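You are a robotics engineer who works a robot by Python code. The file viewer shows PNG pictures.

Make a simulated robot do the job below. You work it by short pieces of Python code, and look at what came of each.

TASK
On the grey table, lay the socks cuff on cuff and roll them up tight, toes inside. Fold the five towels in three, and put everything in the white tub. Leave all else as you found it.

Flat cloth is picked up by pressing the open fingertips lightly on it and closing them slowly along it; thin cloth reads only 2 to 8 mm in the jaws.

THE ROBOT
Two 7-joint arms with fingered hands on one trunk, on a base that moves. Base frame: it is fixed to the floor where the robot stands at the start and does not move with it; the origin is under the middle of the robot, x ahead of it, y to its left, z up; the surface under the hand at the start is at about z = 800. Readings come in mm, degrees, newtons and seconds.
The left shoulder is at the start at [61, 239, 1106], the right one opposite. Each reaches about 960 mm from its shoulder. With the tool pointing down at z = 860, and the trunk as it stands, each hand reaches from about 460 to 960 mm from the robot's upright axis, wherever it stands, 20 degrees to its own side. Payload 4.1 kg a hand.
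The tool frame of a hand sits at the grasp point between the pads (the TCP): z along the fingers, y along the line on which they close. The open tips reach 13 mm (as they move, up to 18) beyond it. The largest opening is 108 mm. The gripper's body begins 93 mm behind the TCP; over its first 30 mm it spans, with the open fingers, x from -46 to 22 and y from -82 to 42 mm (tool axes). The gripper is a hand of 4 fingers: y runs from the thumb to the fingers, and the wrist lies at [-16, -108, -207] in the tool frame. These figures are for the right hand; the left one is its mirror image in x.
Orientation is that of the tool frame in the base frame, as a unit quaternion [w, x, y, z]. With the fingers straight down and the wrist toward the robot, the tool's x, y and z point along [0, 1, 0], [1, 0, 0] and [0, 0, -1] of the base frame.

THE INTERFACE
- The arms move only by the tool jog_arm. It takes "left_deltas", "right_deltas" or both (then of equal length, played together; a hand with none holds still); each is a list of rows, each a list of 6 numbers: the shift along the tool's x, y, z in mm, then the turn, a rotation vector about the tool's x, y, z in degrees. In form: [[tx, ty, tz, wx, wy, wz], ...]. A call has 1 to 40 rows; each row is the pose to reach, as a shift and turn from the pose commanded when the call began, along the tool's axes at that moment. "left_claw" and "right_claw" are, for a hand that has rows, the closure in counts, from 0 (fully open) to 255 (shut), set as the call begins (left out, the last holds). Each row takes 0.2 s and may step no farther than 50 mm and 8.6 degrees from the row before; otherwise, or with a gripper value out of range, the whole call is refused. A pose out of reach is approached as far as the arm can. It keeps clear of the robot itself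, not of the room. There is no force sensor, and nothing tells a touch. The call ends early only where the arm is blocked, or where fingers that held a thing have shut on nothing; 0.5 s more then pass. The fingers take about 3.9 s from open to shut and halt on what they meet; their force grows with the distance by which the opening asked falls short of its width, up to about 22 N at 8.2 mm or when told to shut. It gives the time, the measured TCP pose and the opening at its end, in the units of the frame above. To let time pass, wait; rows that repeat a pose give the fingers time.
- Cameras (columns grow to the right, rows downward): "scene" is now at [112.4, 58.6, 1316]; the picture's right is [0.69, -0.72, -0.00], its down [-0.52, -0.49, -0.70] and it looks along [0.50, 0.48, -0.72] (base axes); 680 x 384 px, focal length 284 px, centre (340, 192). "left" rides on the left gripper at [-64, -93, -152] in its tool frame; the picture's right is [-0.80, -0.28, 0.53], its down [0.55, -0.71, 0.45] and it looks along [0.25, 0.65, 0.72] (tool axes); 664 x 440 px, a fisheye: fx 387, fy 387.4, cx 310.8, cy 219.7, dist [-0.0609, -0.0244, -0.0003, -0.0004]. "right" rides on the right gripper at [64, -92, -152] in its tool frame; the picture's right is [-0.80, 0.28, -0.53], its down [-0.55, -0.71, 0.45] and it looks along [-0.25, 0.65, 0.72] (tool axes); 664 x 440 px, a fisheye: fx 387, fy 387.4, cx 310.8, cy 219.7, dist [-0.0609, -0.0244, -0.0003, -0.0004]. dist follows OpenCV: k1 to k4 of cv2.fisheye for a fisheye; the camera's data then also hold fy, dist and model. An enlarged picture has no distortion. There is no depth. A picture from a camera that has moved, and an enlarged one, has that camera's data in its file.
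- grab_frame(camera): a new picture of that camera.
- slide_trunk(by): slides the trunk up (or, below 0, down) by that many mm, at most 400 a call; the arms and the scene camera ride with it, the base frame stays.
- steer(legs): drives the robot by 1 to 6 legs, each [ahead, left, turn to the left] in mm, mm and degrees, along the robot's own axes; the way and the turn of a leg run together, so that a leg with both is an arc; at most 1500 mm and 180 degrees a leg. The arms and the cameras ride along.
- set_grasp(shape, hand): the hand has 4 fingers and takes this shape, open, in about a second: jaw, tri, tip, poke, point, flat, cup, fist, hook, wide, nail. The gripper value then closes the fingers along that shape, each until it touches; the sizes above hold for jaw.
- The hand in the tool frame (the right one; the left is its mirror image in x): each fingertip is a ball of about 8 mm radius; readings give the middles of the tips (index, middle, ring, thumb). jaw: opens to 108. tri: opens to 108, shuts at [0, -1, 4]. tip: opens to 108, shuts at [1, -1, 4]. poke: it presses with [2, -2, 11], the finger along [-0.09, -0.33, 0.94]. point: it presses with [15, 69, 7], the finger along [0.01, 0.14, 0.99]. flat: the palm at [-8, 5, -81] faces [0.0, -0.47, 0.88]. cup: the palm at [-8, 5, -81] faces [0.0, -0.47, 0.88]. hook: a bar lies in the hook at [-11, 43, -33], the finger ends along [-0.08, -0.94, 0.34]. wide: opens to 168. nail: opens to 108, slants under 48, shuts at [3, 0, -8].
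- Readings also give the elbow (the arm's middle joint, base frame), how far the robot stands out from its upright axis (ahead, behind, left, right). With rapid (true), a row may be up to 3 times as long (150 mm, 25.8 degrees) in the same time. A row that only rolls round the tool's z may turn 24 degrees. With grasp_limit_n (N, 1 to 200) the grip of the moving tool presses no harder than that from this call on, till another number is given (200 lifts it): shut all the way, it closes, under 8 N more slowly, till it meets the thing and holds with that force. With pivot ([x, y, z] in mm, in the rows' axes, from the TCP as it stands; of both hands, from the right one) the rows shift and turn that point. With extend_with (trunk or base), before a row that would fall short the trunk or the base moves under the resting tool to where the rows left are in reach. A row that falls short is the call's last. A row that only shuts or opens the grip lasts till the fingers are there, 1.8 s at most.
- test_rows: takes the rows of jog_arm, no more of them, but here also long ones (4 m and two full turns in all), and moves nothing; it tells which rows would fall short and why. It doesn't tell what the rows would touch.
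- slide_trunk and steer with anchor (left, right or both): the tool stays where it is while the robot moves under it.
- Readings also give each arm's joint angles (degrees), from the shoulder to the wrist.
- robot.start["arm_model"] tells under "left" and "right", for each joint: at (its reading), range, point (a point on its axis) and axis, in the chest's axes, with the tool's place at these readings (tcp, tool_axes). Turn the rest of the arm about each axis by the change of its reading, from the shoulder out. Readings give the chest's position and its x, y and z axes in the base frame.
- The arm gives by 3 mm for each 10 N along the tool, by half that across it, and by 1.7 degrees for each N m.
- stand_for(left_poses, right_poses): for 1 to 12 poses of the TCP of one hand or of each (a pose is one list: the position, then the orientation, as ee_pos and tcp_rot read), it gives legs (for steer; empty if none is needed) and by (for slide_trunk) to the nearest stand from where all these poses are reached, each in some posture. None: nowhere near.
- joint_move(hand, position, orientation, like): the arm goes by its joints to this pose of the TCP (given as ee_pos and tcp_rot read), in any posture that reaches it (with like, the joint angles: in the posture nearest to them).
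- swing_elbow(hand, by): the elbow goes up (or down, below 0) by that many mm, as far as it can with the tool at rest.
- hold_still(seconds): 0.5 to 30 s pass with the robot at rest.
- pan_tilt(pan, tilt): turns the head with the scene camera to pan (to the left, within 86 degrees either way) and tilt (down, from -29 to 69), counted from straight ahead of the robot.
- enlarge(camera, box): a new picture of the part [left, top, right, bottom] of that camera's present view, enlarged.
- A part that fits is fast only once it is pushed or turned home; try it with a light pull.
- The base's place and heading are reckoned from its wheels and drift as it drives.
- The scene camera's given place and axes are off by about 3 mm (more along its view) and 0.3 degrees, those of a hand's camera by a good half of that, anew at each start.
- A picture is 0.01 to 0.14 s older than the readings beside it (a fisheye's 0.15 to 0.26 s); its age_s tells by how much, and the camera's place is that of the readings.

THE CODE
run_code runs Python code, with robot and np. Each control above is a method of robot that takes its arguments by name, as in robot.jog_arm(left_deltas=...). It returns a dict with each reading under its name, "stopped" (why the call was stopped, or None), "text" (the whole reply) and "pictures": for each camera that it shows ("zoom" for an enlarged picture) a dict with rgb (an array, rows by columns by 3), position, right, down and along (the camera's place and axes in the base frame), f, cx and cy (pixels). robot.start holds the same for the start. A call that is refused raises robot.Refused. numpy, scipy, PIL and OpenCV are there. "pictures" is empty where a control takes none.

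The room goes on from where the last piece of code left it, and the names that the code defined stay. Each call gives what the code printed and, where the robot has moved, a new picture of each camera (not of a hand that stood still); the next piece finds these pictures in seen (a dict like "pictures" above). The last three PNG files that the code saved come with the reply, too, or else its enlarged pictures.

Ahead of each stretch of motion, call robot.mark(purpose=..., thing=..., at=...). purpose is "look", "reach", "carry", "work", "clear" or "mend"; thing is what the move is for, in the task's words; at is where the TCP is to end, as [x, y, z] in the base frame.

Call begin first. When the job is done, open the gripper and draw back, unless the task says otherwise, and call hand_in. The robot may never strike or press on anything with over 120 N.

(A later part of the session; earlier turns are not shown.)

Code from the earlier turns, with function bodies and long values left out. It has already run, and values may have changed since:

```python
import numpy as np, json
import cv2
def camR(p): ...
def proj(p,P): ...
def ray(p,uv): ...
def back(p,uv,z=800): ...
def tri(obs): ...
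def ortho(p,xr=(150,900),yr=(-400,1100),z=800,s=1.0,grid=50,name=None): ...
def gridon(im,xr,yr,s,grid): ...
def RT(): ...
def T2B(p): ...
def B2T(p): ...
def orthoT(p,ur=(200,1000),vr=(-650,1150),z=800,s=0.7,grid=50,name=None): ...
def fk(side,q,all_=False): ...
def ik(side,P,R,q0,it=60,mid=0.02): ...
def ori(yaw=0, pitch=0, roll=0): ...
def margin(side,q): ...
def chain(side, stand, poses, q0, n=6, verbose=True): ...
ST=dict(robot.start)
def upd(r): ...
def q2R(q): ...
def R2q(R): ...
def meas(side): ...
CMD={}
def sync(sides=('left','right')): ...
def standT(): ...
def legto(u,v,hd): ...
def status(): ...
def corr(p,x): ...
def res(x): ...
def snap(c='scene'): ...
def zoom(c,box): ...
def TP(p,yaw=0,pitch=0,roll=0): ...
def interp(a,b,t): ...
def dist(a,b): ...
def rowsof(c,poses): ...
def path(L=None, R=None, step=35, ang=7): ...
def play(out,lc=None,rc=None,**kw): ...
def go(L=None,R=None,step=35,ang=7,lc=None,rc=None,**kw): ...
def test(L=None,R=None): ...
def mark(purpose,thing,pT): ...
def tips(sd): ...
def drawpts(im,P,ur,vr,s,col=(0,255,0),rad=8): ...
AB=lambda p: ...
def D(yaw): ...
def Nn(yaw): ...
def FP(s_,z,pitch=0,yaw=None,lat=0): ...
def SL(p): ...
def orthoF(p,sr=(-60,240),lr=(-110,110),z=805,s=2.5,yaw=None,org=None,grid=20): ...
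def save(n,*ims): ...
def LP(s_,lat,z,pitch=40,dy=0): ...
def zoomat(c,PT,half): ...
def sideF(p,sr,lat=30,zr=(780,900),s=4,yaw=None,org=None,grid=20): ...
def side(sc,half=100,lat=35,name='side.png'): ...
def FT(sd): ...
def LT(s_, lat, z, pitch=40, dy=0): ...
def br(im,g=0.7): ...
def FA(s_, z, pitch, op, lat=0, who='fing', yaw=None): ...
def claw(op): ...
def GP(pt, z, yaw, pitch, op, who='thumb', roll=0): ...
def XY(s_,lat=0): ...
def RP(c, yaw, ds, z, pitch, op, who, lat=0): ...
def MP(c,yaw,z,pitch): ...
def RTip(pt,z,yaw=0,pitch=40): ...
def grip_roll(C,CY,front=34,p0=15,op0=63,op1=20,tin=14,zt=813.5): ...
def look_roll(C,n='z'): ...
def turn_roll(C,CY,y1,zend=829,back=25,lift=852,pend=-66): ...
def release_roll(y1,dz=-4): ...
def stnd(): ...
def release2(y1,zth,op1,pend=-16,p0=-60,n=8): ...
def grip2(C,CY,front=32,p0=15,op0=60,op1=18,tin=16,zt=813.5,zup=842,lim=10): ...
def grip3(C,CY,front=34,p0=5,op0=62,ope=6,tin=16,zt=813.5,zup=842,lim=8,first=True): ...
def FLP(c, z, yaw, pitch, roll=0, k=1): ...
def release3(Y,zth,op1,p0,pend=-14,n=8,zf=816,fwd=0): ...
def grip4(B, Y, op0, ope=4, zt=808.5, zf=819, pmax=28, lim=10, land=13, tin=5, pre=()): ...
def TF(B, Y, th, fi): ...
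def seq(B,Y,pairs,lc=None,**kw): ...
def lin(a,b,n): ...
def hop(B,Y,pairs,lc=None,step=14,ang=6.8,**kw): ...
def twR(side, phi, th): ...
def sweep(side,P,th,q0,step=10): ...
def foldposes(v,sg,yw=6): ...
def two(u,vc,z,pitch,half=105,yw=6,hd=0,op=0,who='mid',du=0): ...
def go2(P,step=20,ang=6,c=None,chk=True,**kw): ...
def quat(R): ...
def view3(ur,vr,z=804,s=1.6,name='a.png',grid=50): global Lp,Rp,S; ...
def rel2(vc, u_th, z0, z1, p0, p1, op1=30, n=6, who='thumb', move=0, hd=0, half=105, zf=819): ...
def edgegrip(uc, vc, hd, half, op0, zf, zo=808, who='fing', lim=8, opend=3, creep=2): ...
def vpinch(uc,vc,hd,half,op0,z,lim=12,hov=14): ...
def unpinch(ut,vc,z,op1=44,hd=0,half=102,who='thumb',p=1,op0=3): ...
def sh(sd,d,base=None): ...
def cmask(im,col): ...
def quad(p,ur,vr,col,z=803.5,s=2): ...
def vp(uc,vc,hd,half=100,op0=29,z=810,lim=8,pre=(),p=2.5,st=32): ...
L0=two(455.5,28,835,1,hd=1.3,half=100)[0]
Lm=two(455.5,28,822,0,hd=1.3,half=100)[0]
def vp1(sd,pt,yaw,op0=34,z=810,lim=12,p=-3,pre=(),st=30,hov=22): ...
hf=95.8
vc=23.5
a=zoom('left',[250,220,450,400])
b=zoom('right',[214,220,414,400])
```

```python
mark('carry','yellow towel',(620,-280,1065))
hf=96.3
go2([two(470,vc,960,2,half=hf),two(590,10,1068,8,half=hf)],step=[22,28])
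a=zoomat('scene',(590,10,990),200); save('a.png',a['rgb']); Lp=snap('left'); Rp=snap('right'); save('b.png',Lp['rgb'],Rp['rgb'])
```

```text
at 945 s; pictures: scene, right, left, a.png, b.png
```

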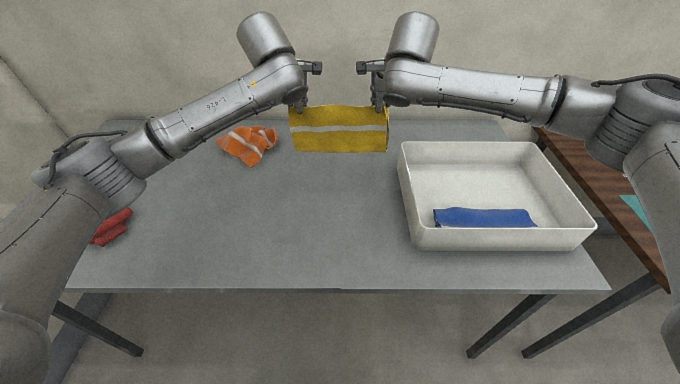

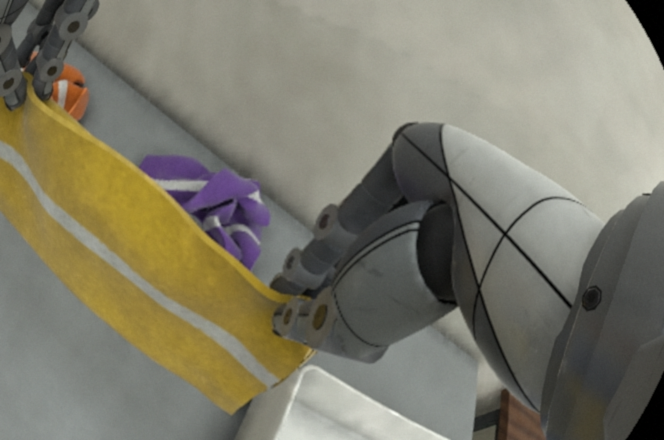

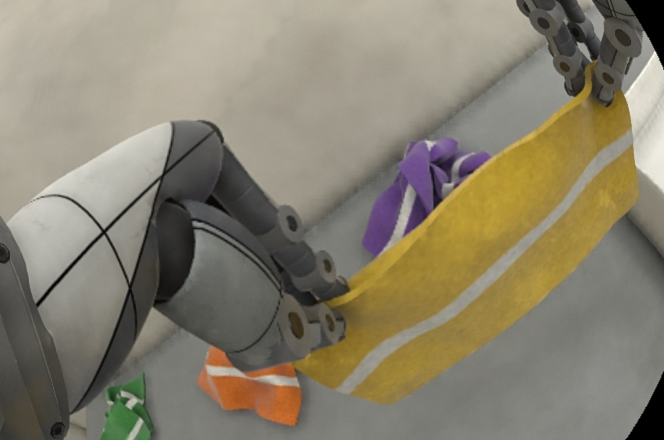

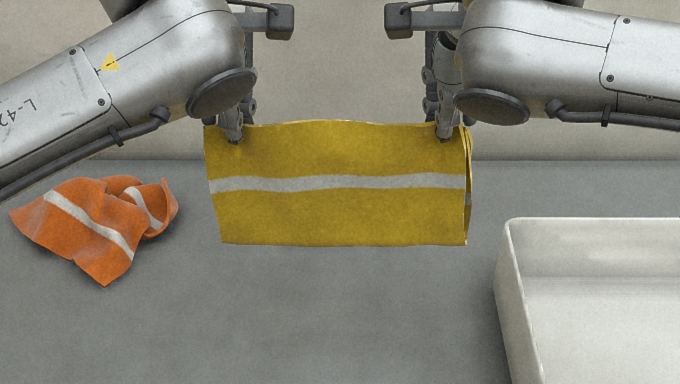

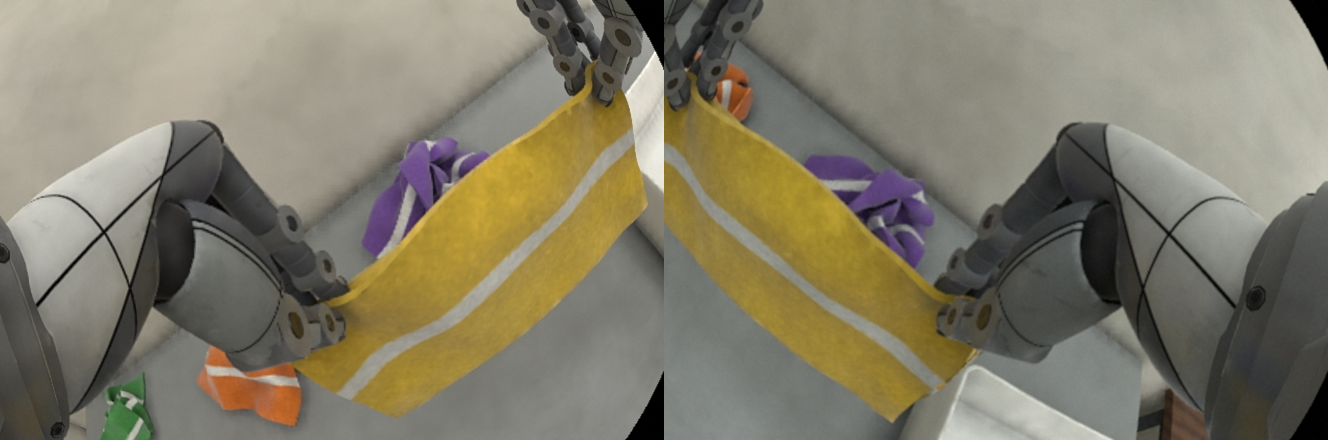

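```python
upd(robot.steer(legs=[legto(-175,-376,0)])); sync(); status()
def tubview(name='b.png'):
    p=zoomat('scene',(500,-380,880),330); im=orthoT(p,(300,700),(-640,-120),z=900,s=1.6); save(name,im); return p
p=tubview(); Lp=snap('left'); Rp=snap('right'); save('a.png',Lp['rgb'],Rp['rgb']); save('c.png',p['rgb'])
```

```text
t 949.0 stand [-167.9 -374.3    0. ] chest z 1230.6 out [830.0, 290.0, 450.0, 460.0]
left [ 615.1 -280.6 1071.9] yaw -6 pitch 8 open 0.0 cmd-err [0. 0. 0.] q [ 66.  36. -50.  94.  37. -80.  56.] elb [ 266.   -8. 1145.]
right [ 615.3 -472.7 1072.4] yaw 6 pitch 8 open 0.0 cmd-err [0. 0. 0.] q [ 79.  45. -72.  96.  47. -68.  69.] elb [ 268. -772. 1236.]
at 949 s; pictures: scene, right, left, b.png, a.png, c.png
```

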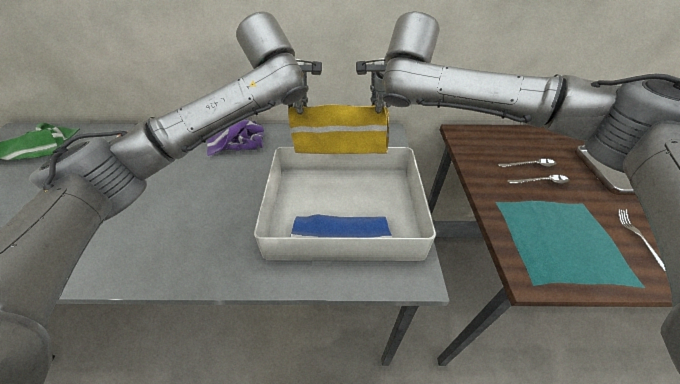

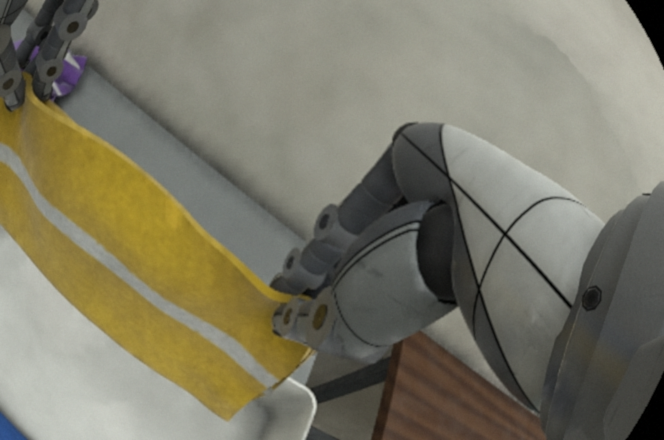

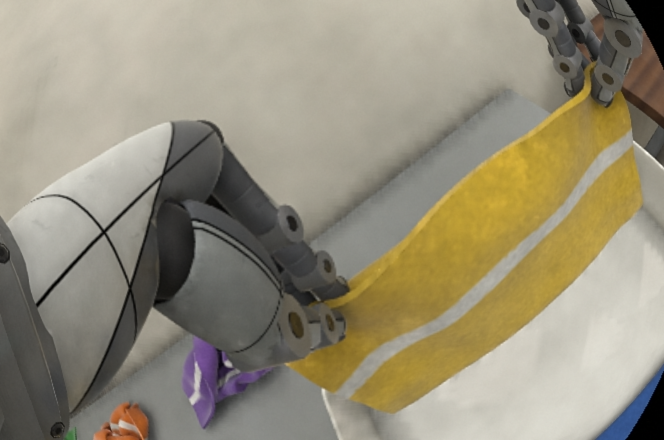

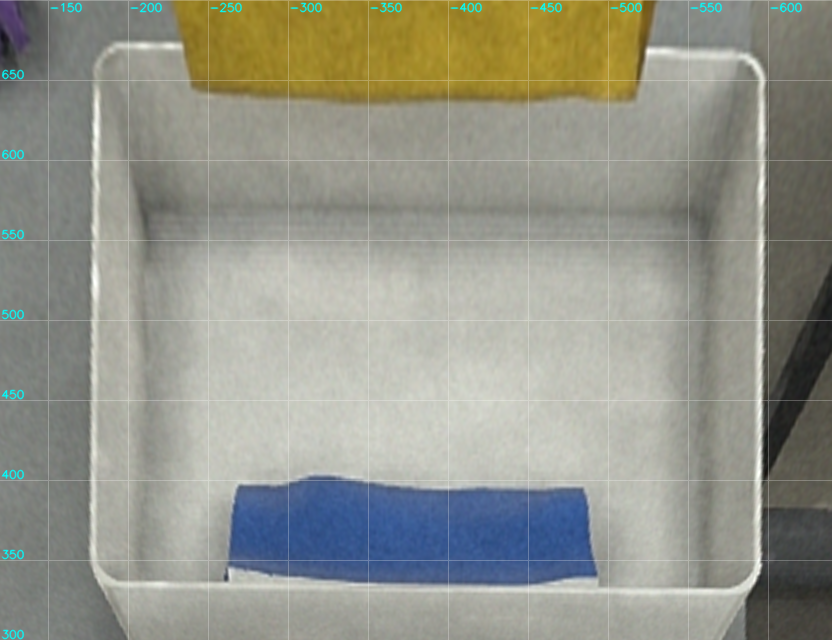

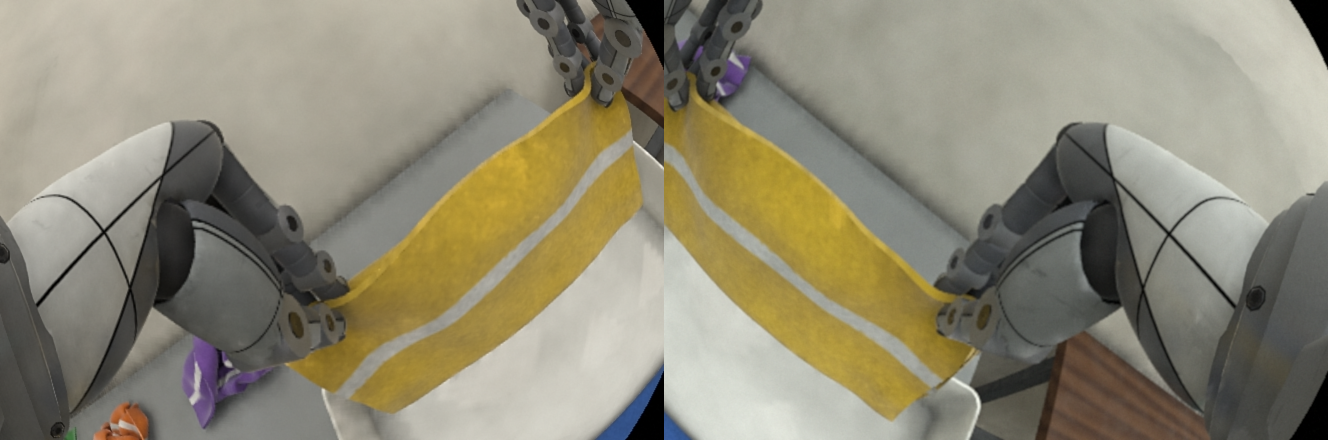

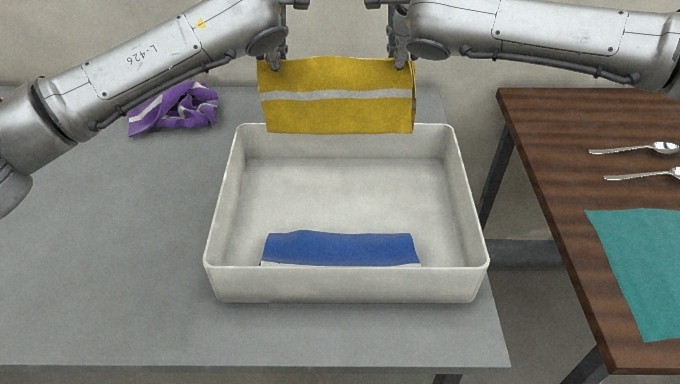

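```python
X,e=tri([(p,(267,132)),(Lp,(394,412))]); print(B2T(X),e)
X,e=tri([(p,(411,133)),(Rp,(229,420))]); print(B2T(X),e)
X,e=tri([(p,(411,133)),(Lp,(642,204))]); print(B2T(X),e)
```

```text
[ 587.  -251.4  944.7] [0.010093726704386241, 0.010093726704261556]
[ 582.2 -504.6  944.8] [1.1387526109229755, 1.1387526109228268]
[ 577.7 -503.5  949.1] [1.3121795925784645, 1.3121795925785638]
at 949 s; pictures: none, as the robot has not moved
```

```python
mark('carry','yellow towel',(525,-277,830))
vc=-373
go2([two(612,vc,1015,20,half=hf),two(642,vc,955,33,half=hf)],step=[22,18],ang=5)
p=zoomat('scene',(620,vc,870),200); Lp=snap('left'); Rp=snap('right'); save('a.png',p['rgb']); save('b.png',Lp['rgb'],Rp['rgb'])
```

```text
at 952 s; pictures: scene, right, left, a.png, b.png
```

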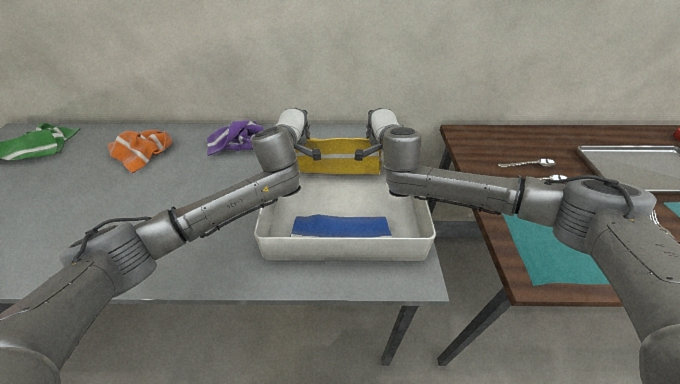

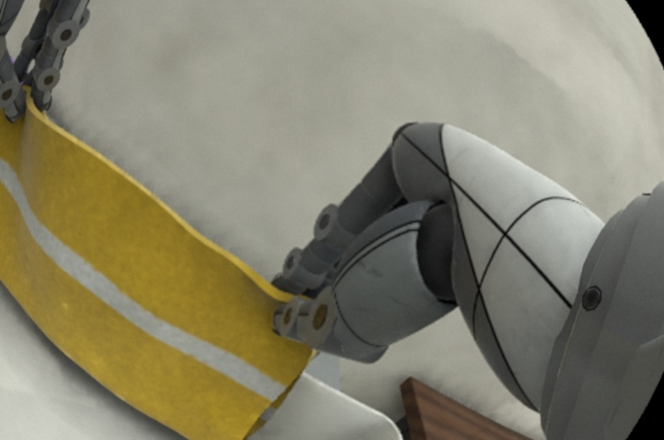

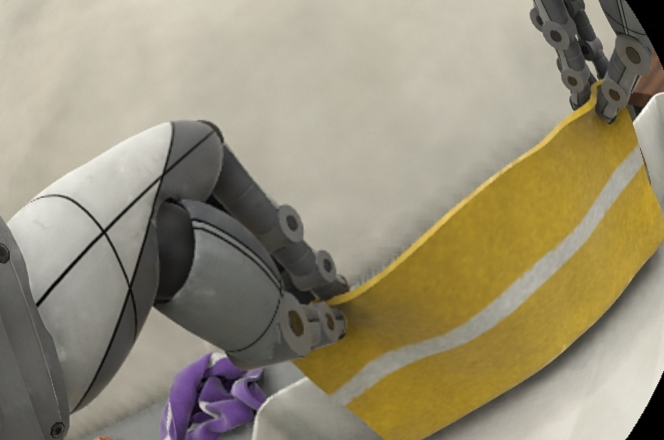

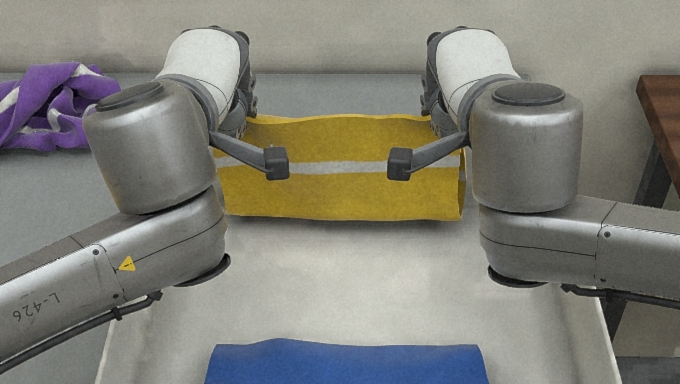

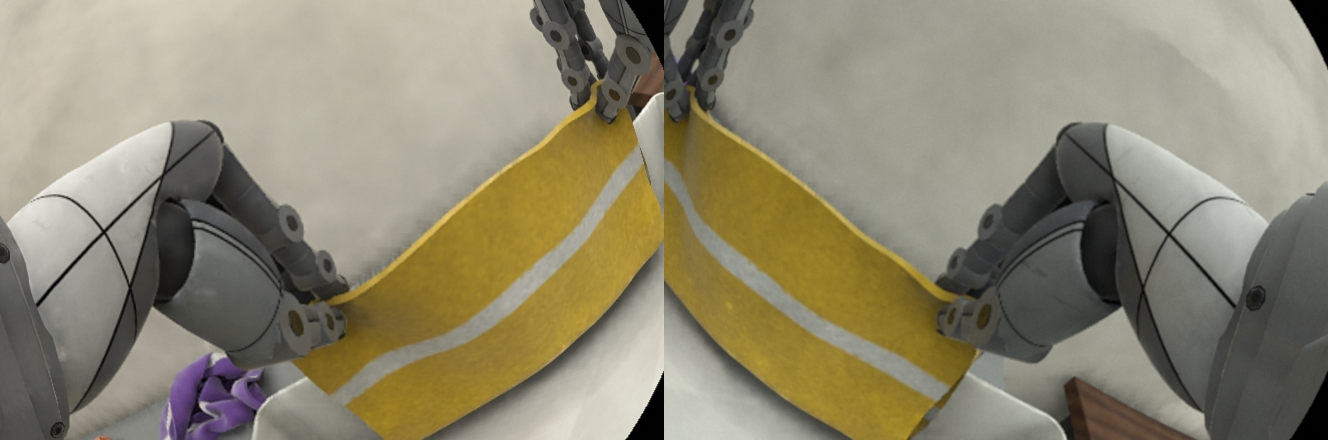

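```python
for z in (820,828,836):
    print(z,B2T(back(p,(340,220),z)).round(),B2T(back(Lp,(560,358),z)).round(),B2T(back(Lp,(480,405),z)).round(),B2T(back(Rp,(100,390),z)).round())
```

```text
820 [ 633. -372.  820.] [ 628. -374.  820.] [ 638. -311.  820.] [ 626. -407.  820.]
828 [ 625. -372.  828.] [ 622. -372.  828.] [ 632. -311.  828.] [ 620. -407.  828.]
836 [ 616. -372.  836.] [ 616. -370.  836.] [ 626. -312.  836.] [ 614. -408.  836.]
at 952 s; pictures: none, as the robot has not moved
```

```python
W=[two(656,vc,935,35,half=hf),two(650,vc,928,35,half=hf),two(600,vc,914,34,half=hf),two(552,vc,878,30,half=hf),two(516,vc,834,25,half=hf)]
go2(W,step=[12,8,14,16,14],ang=5)
print(tips('left'),tips('right'))
view3((440,690),(-560,-190),z=815,s=1.4)
```

```text
[[ 513.6 -285.3  836. ]
 [ 519.1 -267.3  835.1]
 [ 517.  -248.7  838.9]
 [ 501.5 -275.1  830. ]] [[ 515.1 -461.2  835.5]
 [ 520.5 -477.9  835.9]
 [ 517.5 -496.2  838.7]
 [ 503.5 -470.9  829.8]]
at 956 s; pictures: scene, right, left, a.png
```

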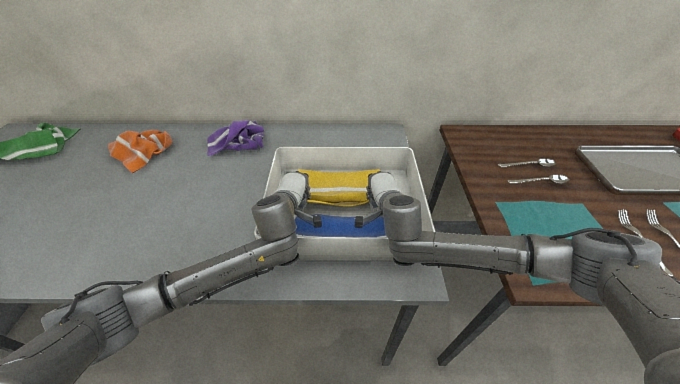

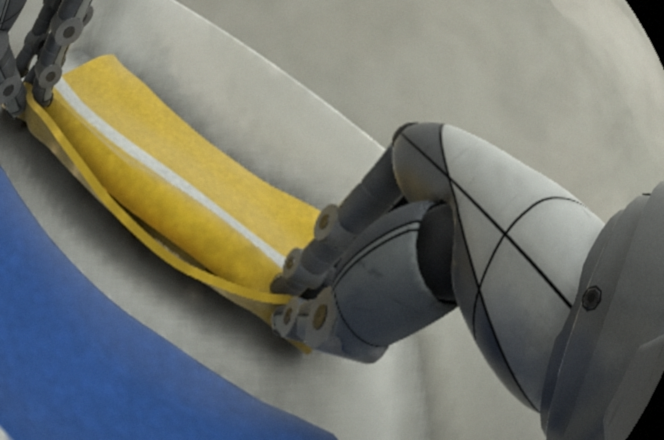

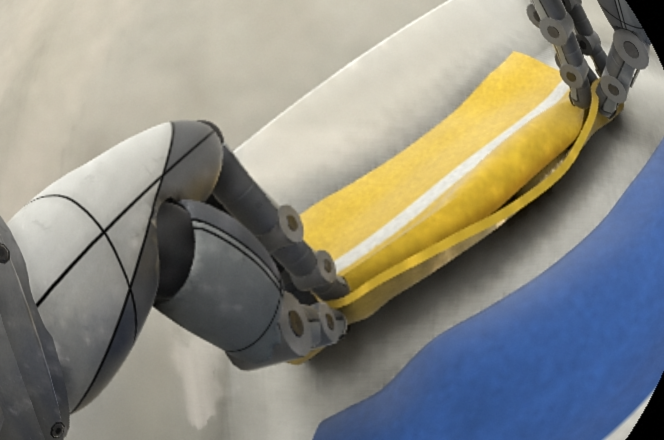

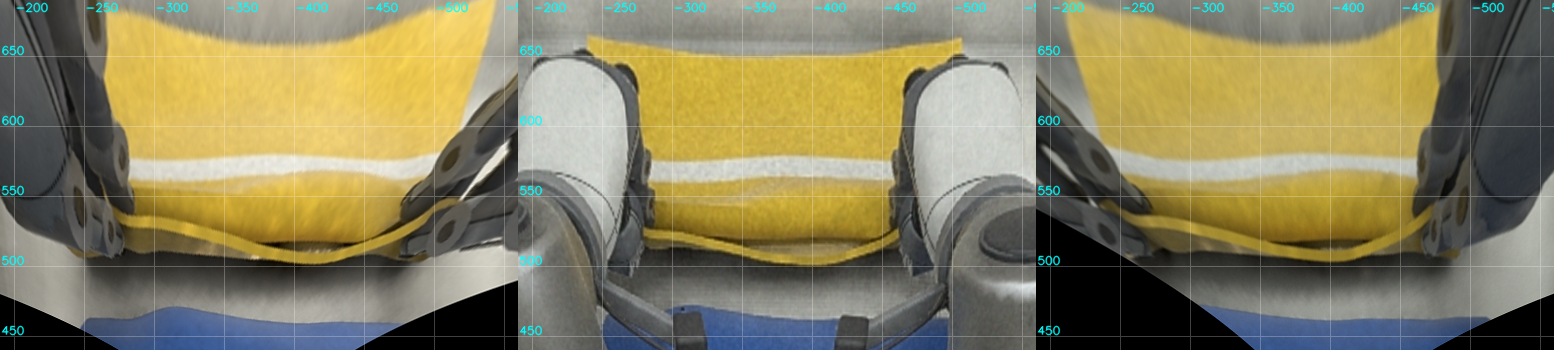

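```python
mark('clear','yellow towel',(500,-277,900))
rel2(vc,519,836,823,25,4,op1=20,n=6,who='fing',move=-9,half=hf,zf=818)
print(tips('left'),tips('right'))
go2([two(492,vc,850,3,half=hf),two(480,vc,900,2,half=hf+3)],step=[12,25])
view3((320,690),(-580,-180),z=815,s=1.3)
```

```text
[[ 507.9 -284.7  824.8]
 [ 510.6 -266.8  823.1]
 [ 512.1 -249.1  829.4]
 [ 473.8 -271.2  823.8]] [[ 508.9 -459.8  824.8]
 [ 510.7 -478.9  824.7]
 [ 512.6 -496.2  829.4]
 [ 473.3 -473.9  823.6]]
at 960 s; pictures: scene, right, left, a.png
```

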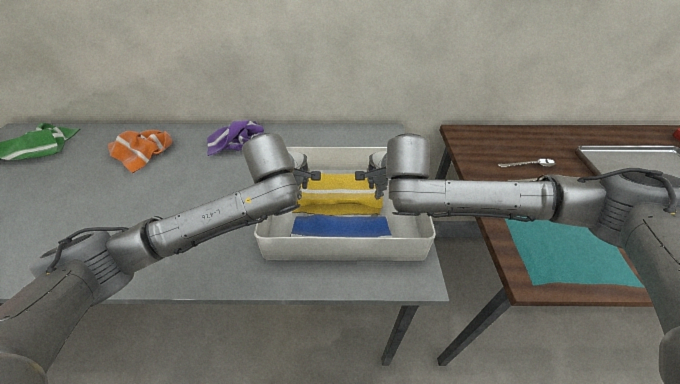

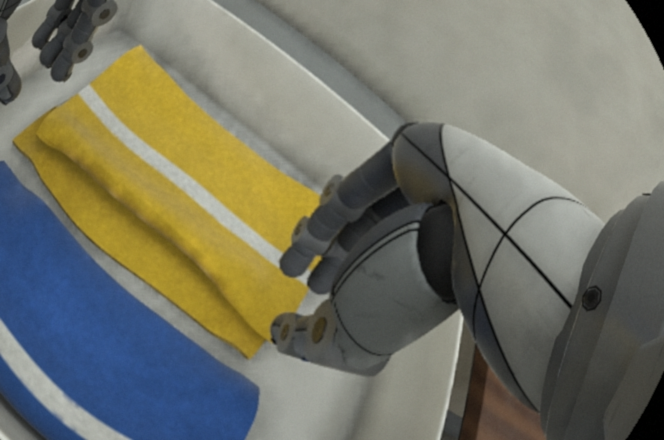

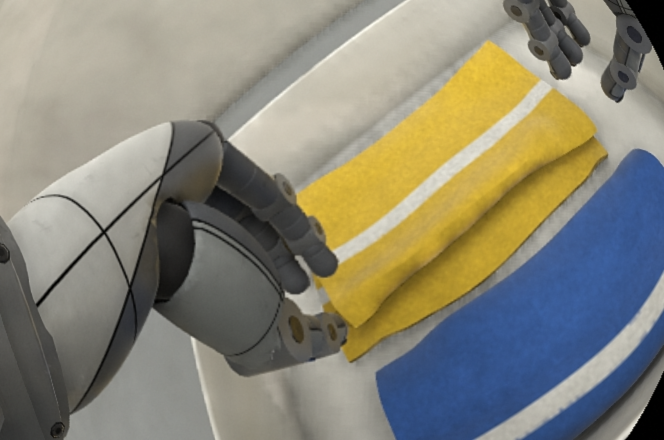

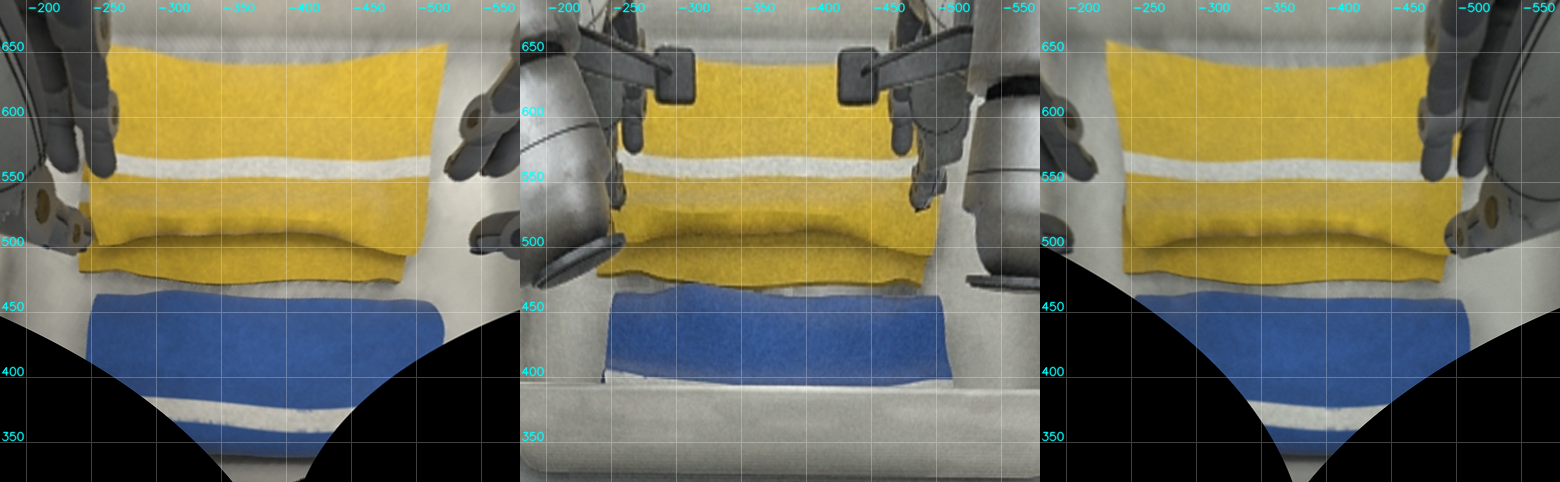

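```python
mark('mend','yellow towel',(528,-290,822))
def eg(uc,vc,hd,half,op0,zf,zo,who='fing',lim=8,opend=3,creep=2,yw=6,hov=16,pre=()):
    sg=1 if who=='fing' else -1
    def pose(op,z,k=0):
        p=sg*np.degrees(np.arcsin(min(0.38,(zf-zo)/(op+16))))+2
        c=np.array([uc,vc])-sg*k*D(hd)
        return two(c[0],c[1],z,p,half=half,hd=hd,op=op,who=who,yw=yw)
    if not go2(list(pre)+[pose(op0,zf+hov),pose(op0,zf)],step=[28]*len(pre)+[20,6],c=claw(op0)): return False
    print('down',ST['left_opening'],ST['right_opening'],tips('left')[[0,1,3]],tips('right')[[0,1,3]])
    n=int(np.ceil((op0-opend)/5.6)); rows=[pose(max(opend,op0-5.6*(i+0.5)),zf,creep*(i+1)/n) for i in range(n)]
    rows+=[rows[-1]]*2
    ok=play({'left':[r[0] for r in rows],'right':[r[1] for r in rows]},lc=255,rc=255,grasp_limit_n=lim)
    print('shut',ST['left_opening'],ST['right_opening'],tips('left')[[0,1,3]],tips('right')[[0,1,3]]); return ok
vc=-371; hf=81
eg(538,vc,-1.5,hf,30,823,817,yw=9)
a=zoom('left',[250,220,450,400]); b=zoom('right',[214,220,414,400]); save('b.png',br(a['rgb']),br(b['rgb']))
view3((440,690),(-560,-190),z=815,s=1.4)
```

```text
down 29.5 31.0 [[ 537.7 -298.6  826.1]
 [ 540.8 -279.8  825.5]
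 [ 494.7 -279.9  819.4]] [[ 533.9 -442.3  826. ]
 [ 537.2 -460.8  826.5]
 [ 490.7 -458.2  819.5]]
shut 0.1 0.0 [[ 529.2 -298.4  824.7]
 [ 536.  -279.6  824.6]
 [ 513.2 -285.7  818.5]] [[ 524.8 -442.8  825.8]
 [ 531.1 -461.   824.9]
 [ 508.9 -453.7  819.5]]
at 964 s; pictures: scene, right, left, b.png, a.png
```

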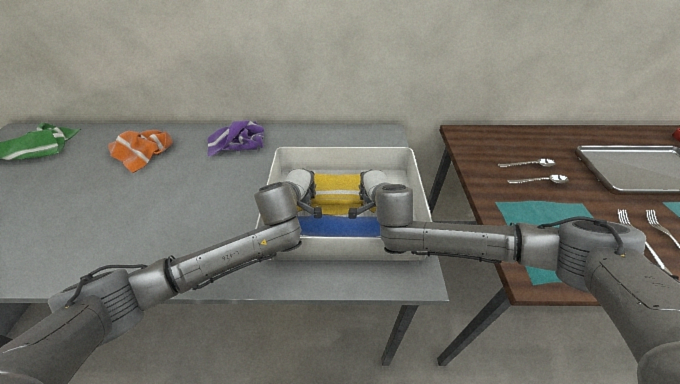

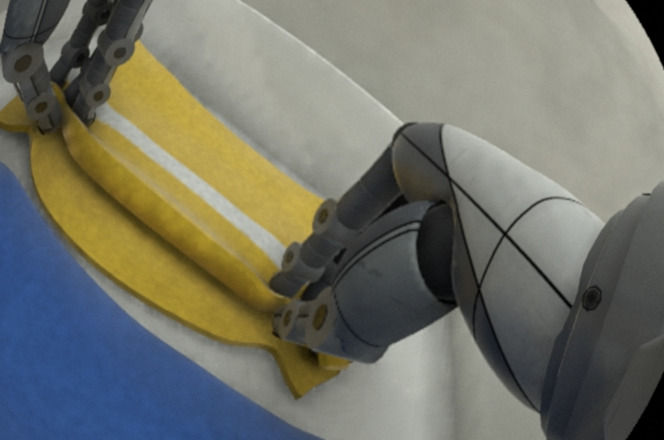

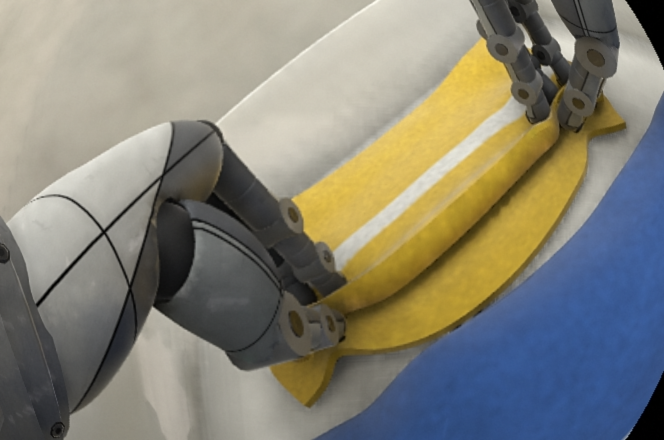

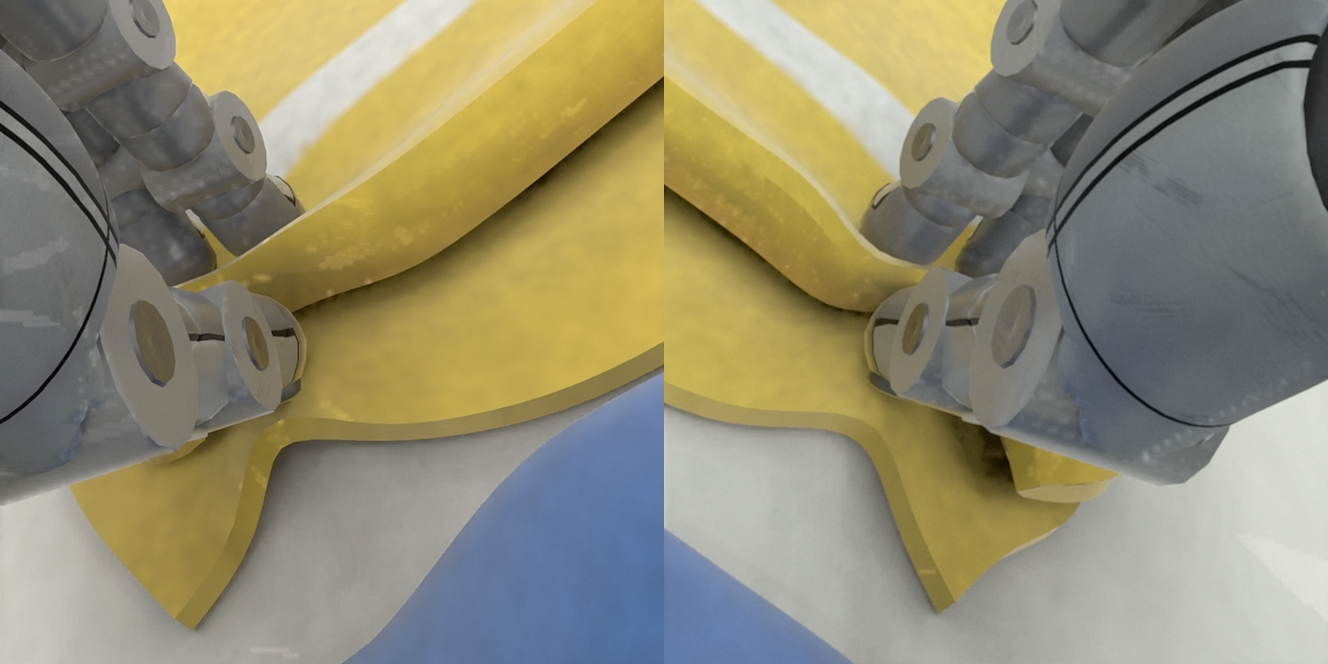

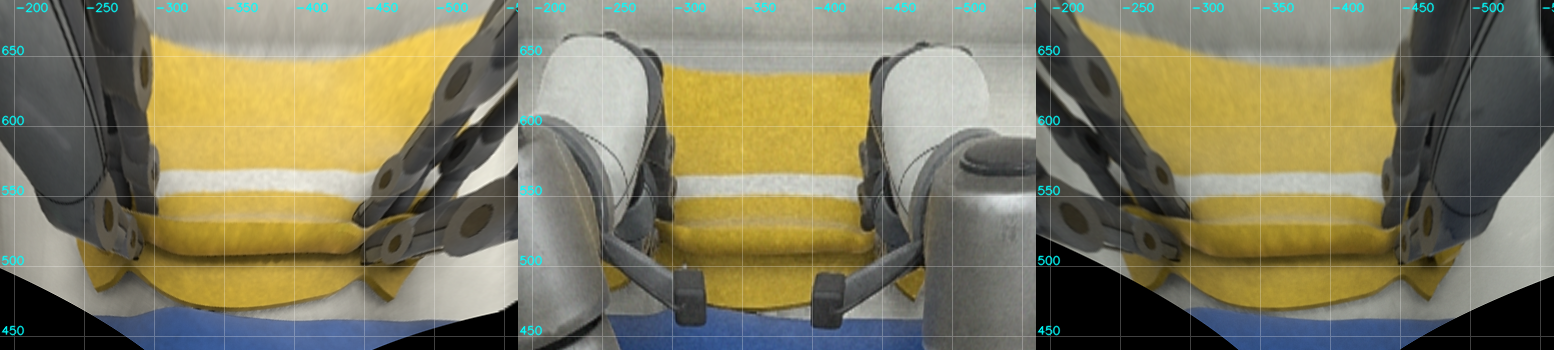

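```python
def cur2():
    a=B2T(CMD['left'][0]+CMD['left'][1]@np.array([0,0,4.])); b=B2T(CMD['right'][0]+CMD['right'][1]@np.array([0,0,4.]))
    d=a-b; return (a+b)/2, np.hypot(d[0],d[1])/2, -np.degrees(np.arctan2(d[0],d[1]))
print(cur2())
c,h_,hd_=cur2()
go2([two(c[0]+3,c[1],c[2]+15,22,half=h_,hd=hd_,yw=9),two(c[0]+14,c[1],c[2]+50,22,half=h_,hd=hd_,yw=9)],step=[8,14])
a=zoomat('scene',(530,vc,830),170); save('b.png',a['rgb'])
view3((440,690),(-560,-190),z=810,s=1.4)
```

```text
(array([ 526.2, -370.7,  820. ]), np.float64(82.56056324790906), np.float64(-1.500000000000025))
at 965 s; pictures: scene, right, left, b.png, a.png
```

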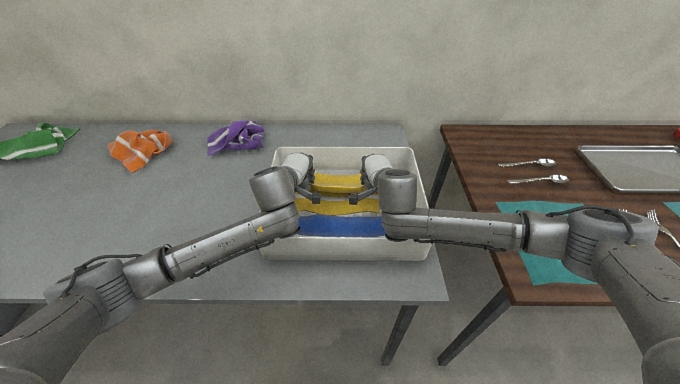

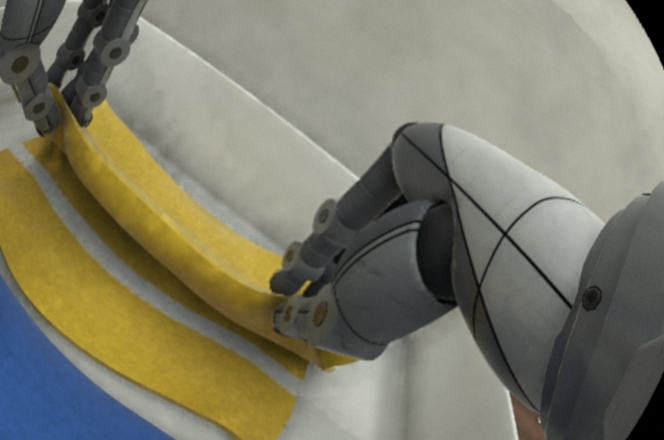

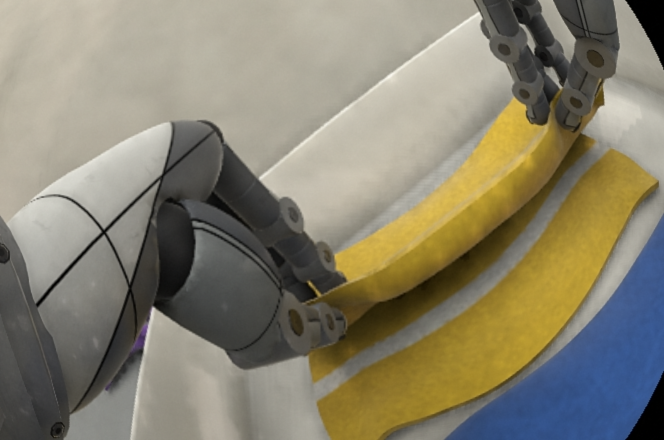

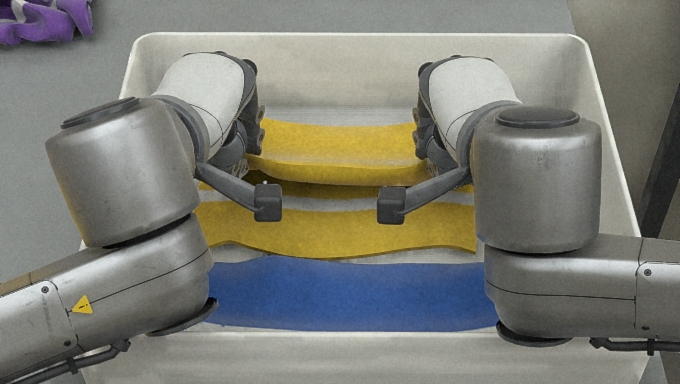

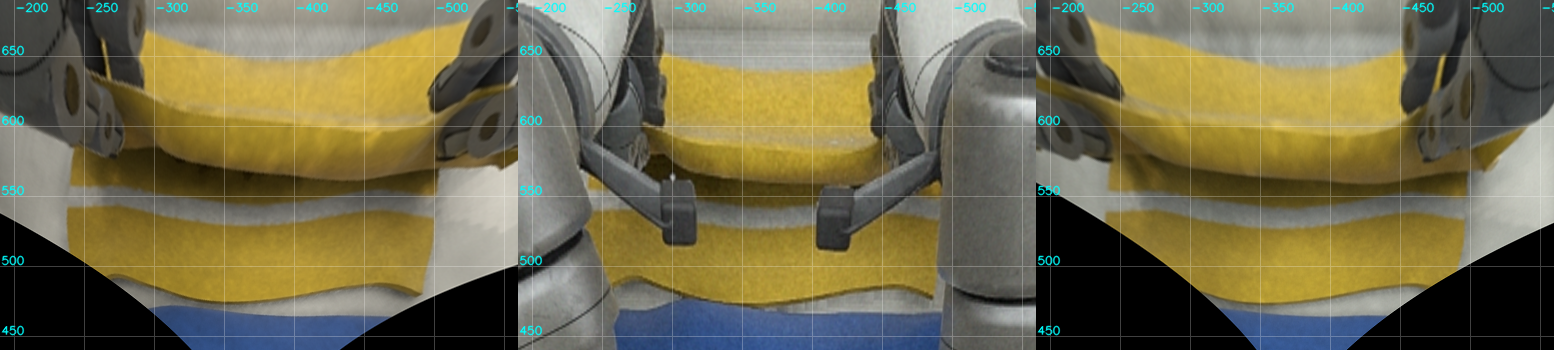

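```python
def T2(u,z,p): return two(u,c[1],z,p,half=h_,hd=0,yw=9)
go2([T2(546,908,24),T2(516,882,25),T2(501,855,25),T2(497,835,24)],step=[14,12,12,10])
print(tips('left'),tips('right'))
a=zoomat('scene',(530,vc,830),170); save('b.png',a['rgb'])
view3((440,690),(-560,-190),z=812,s=1.4)
```

```text
[[ 498.5 -297.7  837.8]
 [ 503.  -279.5  837.4]
 [ 500.6 -260.2  840.7]
 [ 483.5 -285.2  830.2]] [[ 498.9 -442.   838.3]
 [ 503.  -460.9  838.5]
 [ 499.2 -479.5  840.8]
 [ 485.3 -454.2  831.6]]
at 968 s; pictures: scene, right, left, b.png, a.png
```

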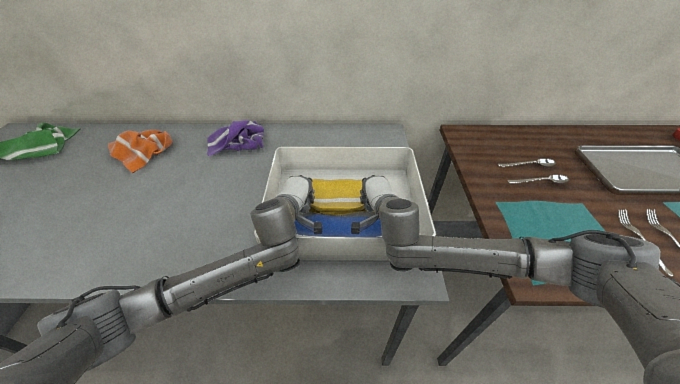

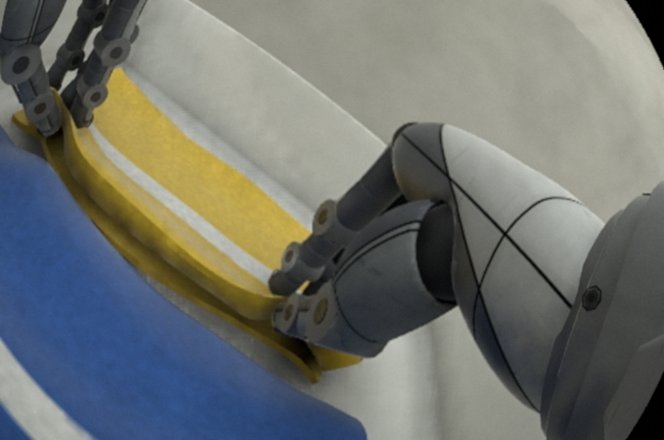

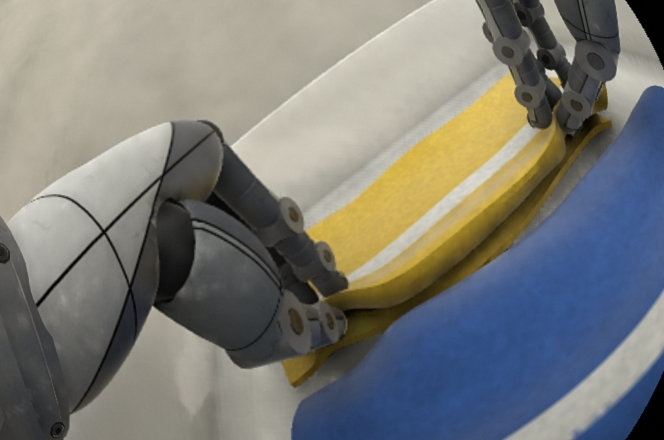

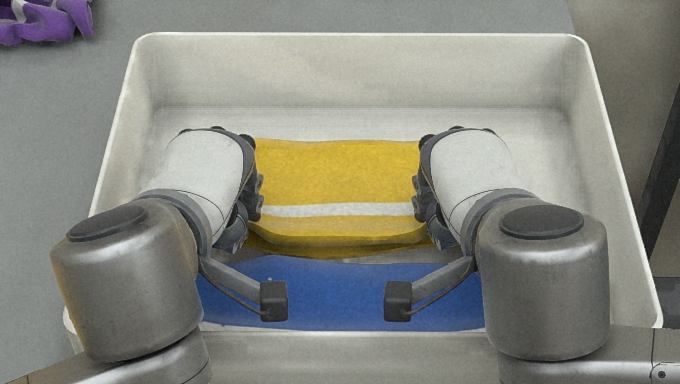

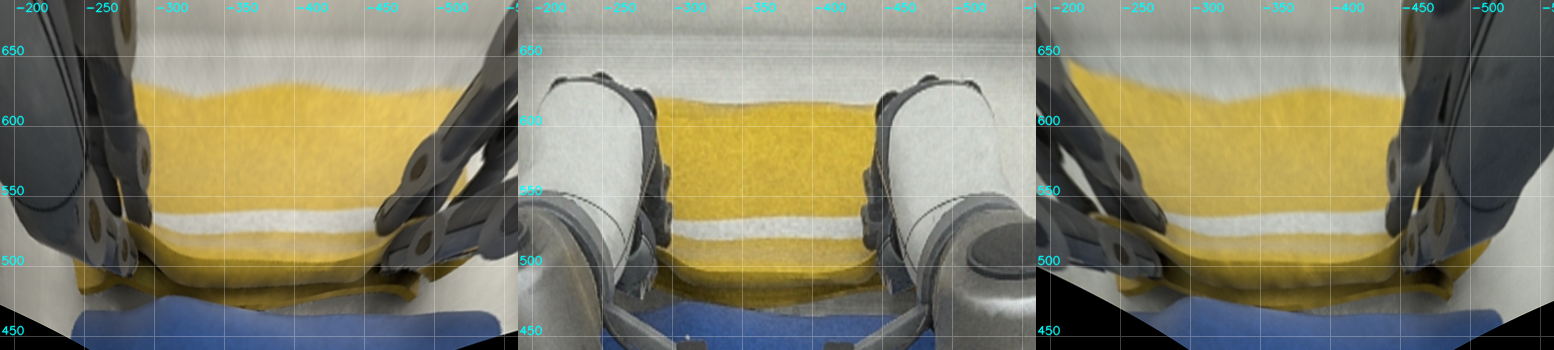

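```python
mark('clear','yellow towel',(480,-280,905))
def rel3(vc,u_th,z0,z1,p0,p1,op1=30,n=6,who='thumb',move=0,hd=0,half=105,zf=819,yw=6):
    rows=[]
    for i in range(1,n+1):
        op=min(op1,5.6*(i-0.5)); p=p0+(p1-p0)*i/n; sg=1 if who=='thumb' else -1
        z=max(z0+(z1-z0)*min(1,1.5*i/n),zf+(op+17)*np.sin(np.radians(-sg*p)))
        cc=np.array([u_th,vc])+move*i/n*D(hd)
        rows.append(two(cc[0],cc[1],z,p,half=half,hd=hd,op=op,who=who,yw=yw))
    return play({'left':[r[0] for r in rows],'right':[r[1] for r in rows]},lc=claw(op1),rc=claw(op1))
rel3(c[1],503,838,824.5,24,-8,op1=18,n=6,who='fing',move=-4,half=h_-1,zf=826,yw=9)
print(tips('left'),tips('right'))
go2([two(483,c[1],852,-6,half=h_+1,yw=9),two(470,c[1],905,0,half=98)],step=[12,25])
view3((320,690),(-580,-180),z=815,s=1.3)
```

```text
[[ 496.7 -297.3  826.4]
 [ 499.9 -278.4  825.9]
 [ 504.2 -260.1  829.3]
 [ 465.3 -282.3  832.1]] [[ 497.9 -444.   826.4]
 [ 500.  -461.8  826. ]
 [ 504.6 -478.5  830. ]
 [ 465.5 -457.8  831.8]]
at 972 s; pictures: scene, right, left, a.png
```

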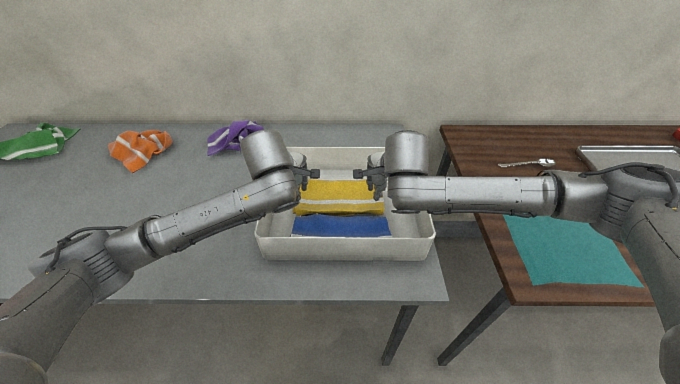

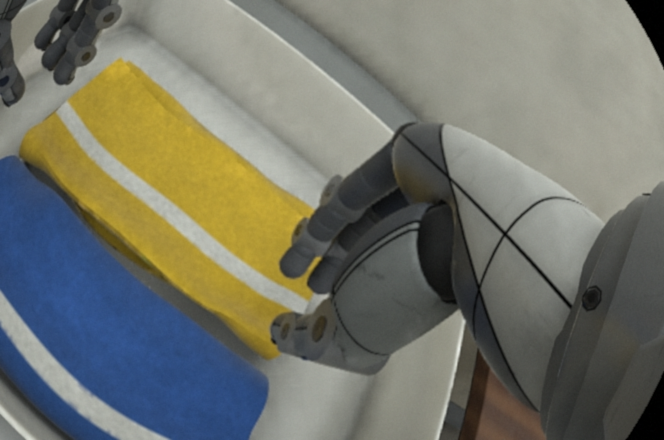

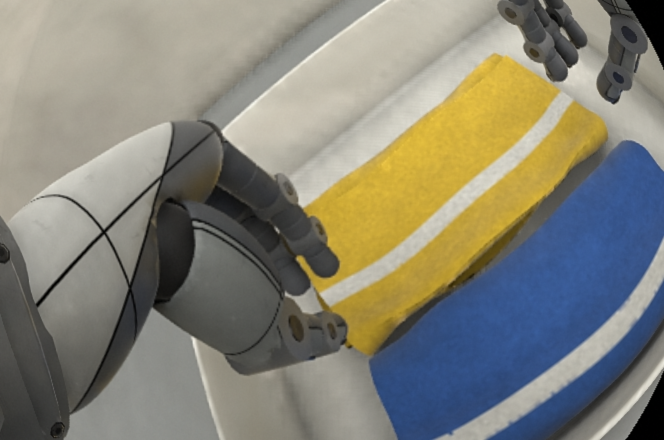

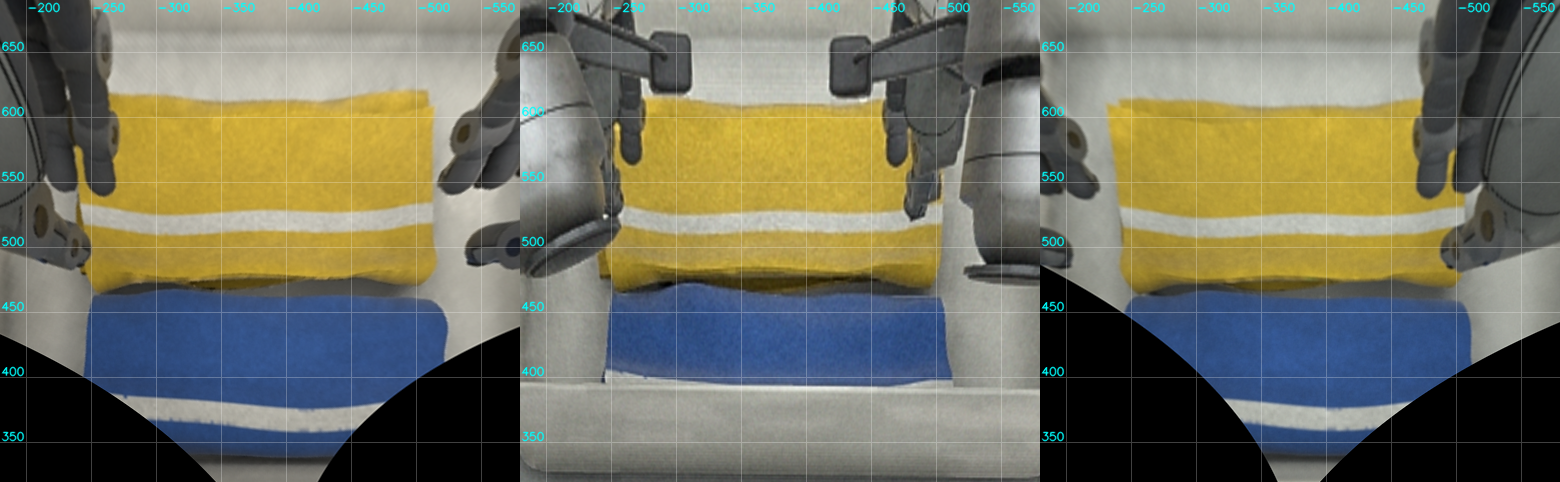

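```python
mark('look','blue towel',(470,-615,960))
Rw=[TP((470,-490,950),18,0),TP((470,-615,960),48,0)]
r=test(None,Rw)
if 'every row is in reach' in r['text']:
    go(R=Rw,step=35,ang=7.5)
    a=zoomat('right',(405,-505,815),85); save('a.png',cv2.resize(br(a['rgb'],0.55),None,fx=1.6,fy=1.6,interpolation=cv2.INTER_CUBIC))
    b=zoomat('right',(545,-505,815),95); save('b.png',cv2.resize(br(b['rgb'],0.8),None,fx=1.4,fy=1.4,interpolation=cv2.INTER_CUBIC))
```

```text
every row is in reach
right fingertips at the last pose, as now bent (base frame): [[620.0, -443.0, 957.0], [637.0, -450.0, 957.0], [652.0, -458.0, 961.0], [613.0, -478.0, 957.0]]
at 975 s; pictures: scene, right, a.png, b.png
```

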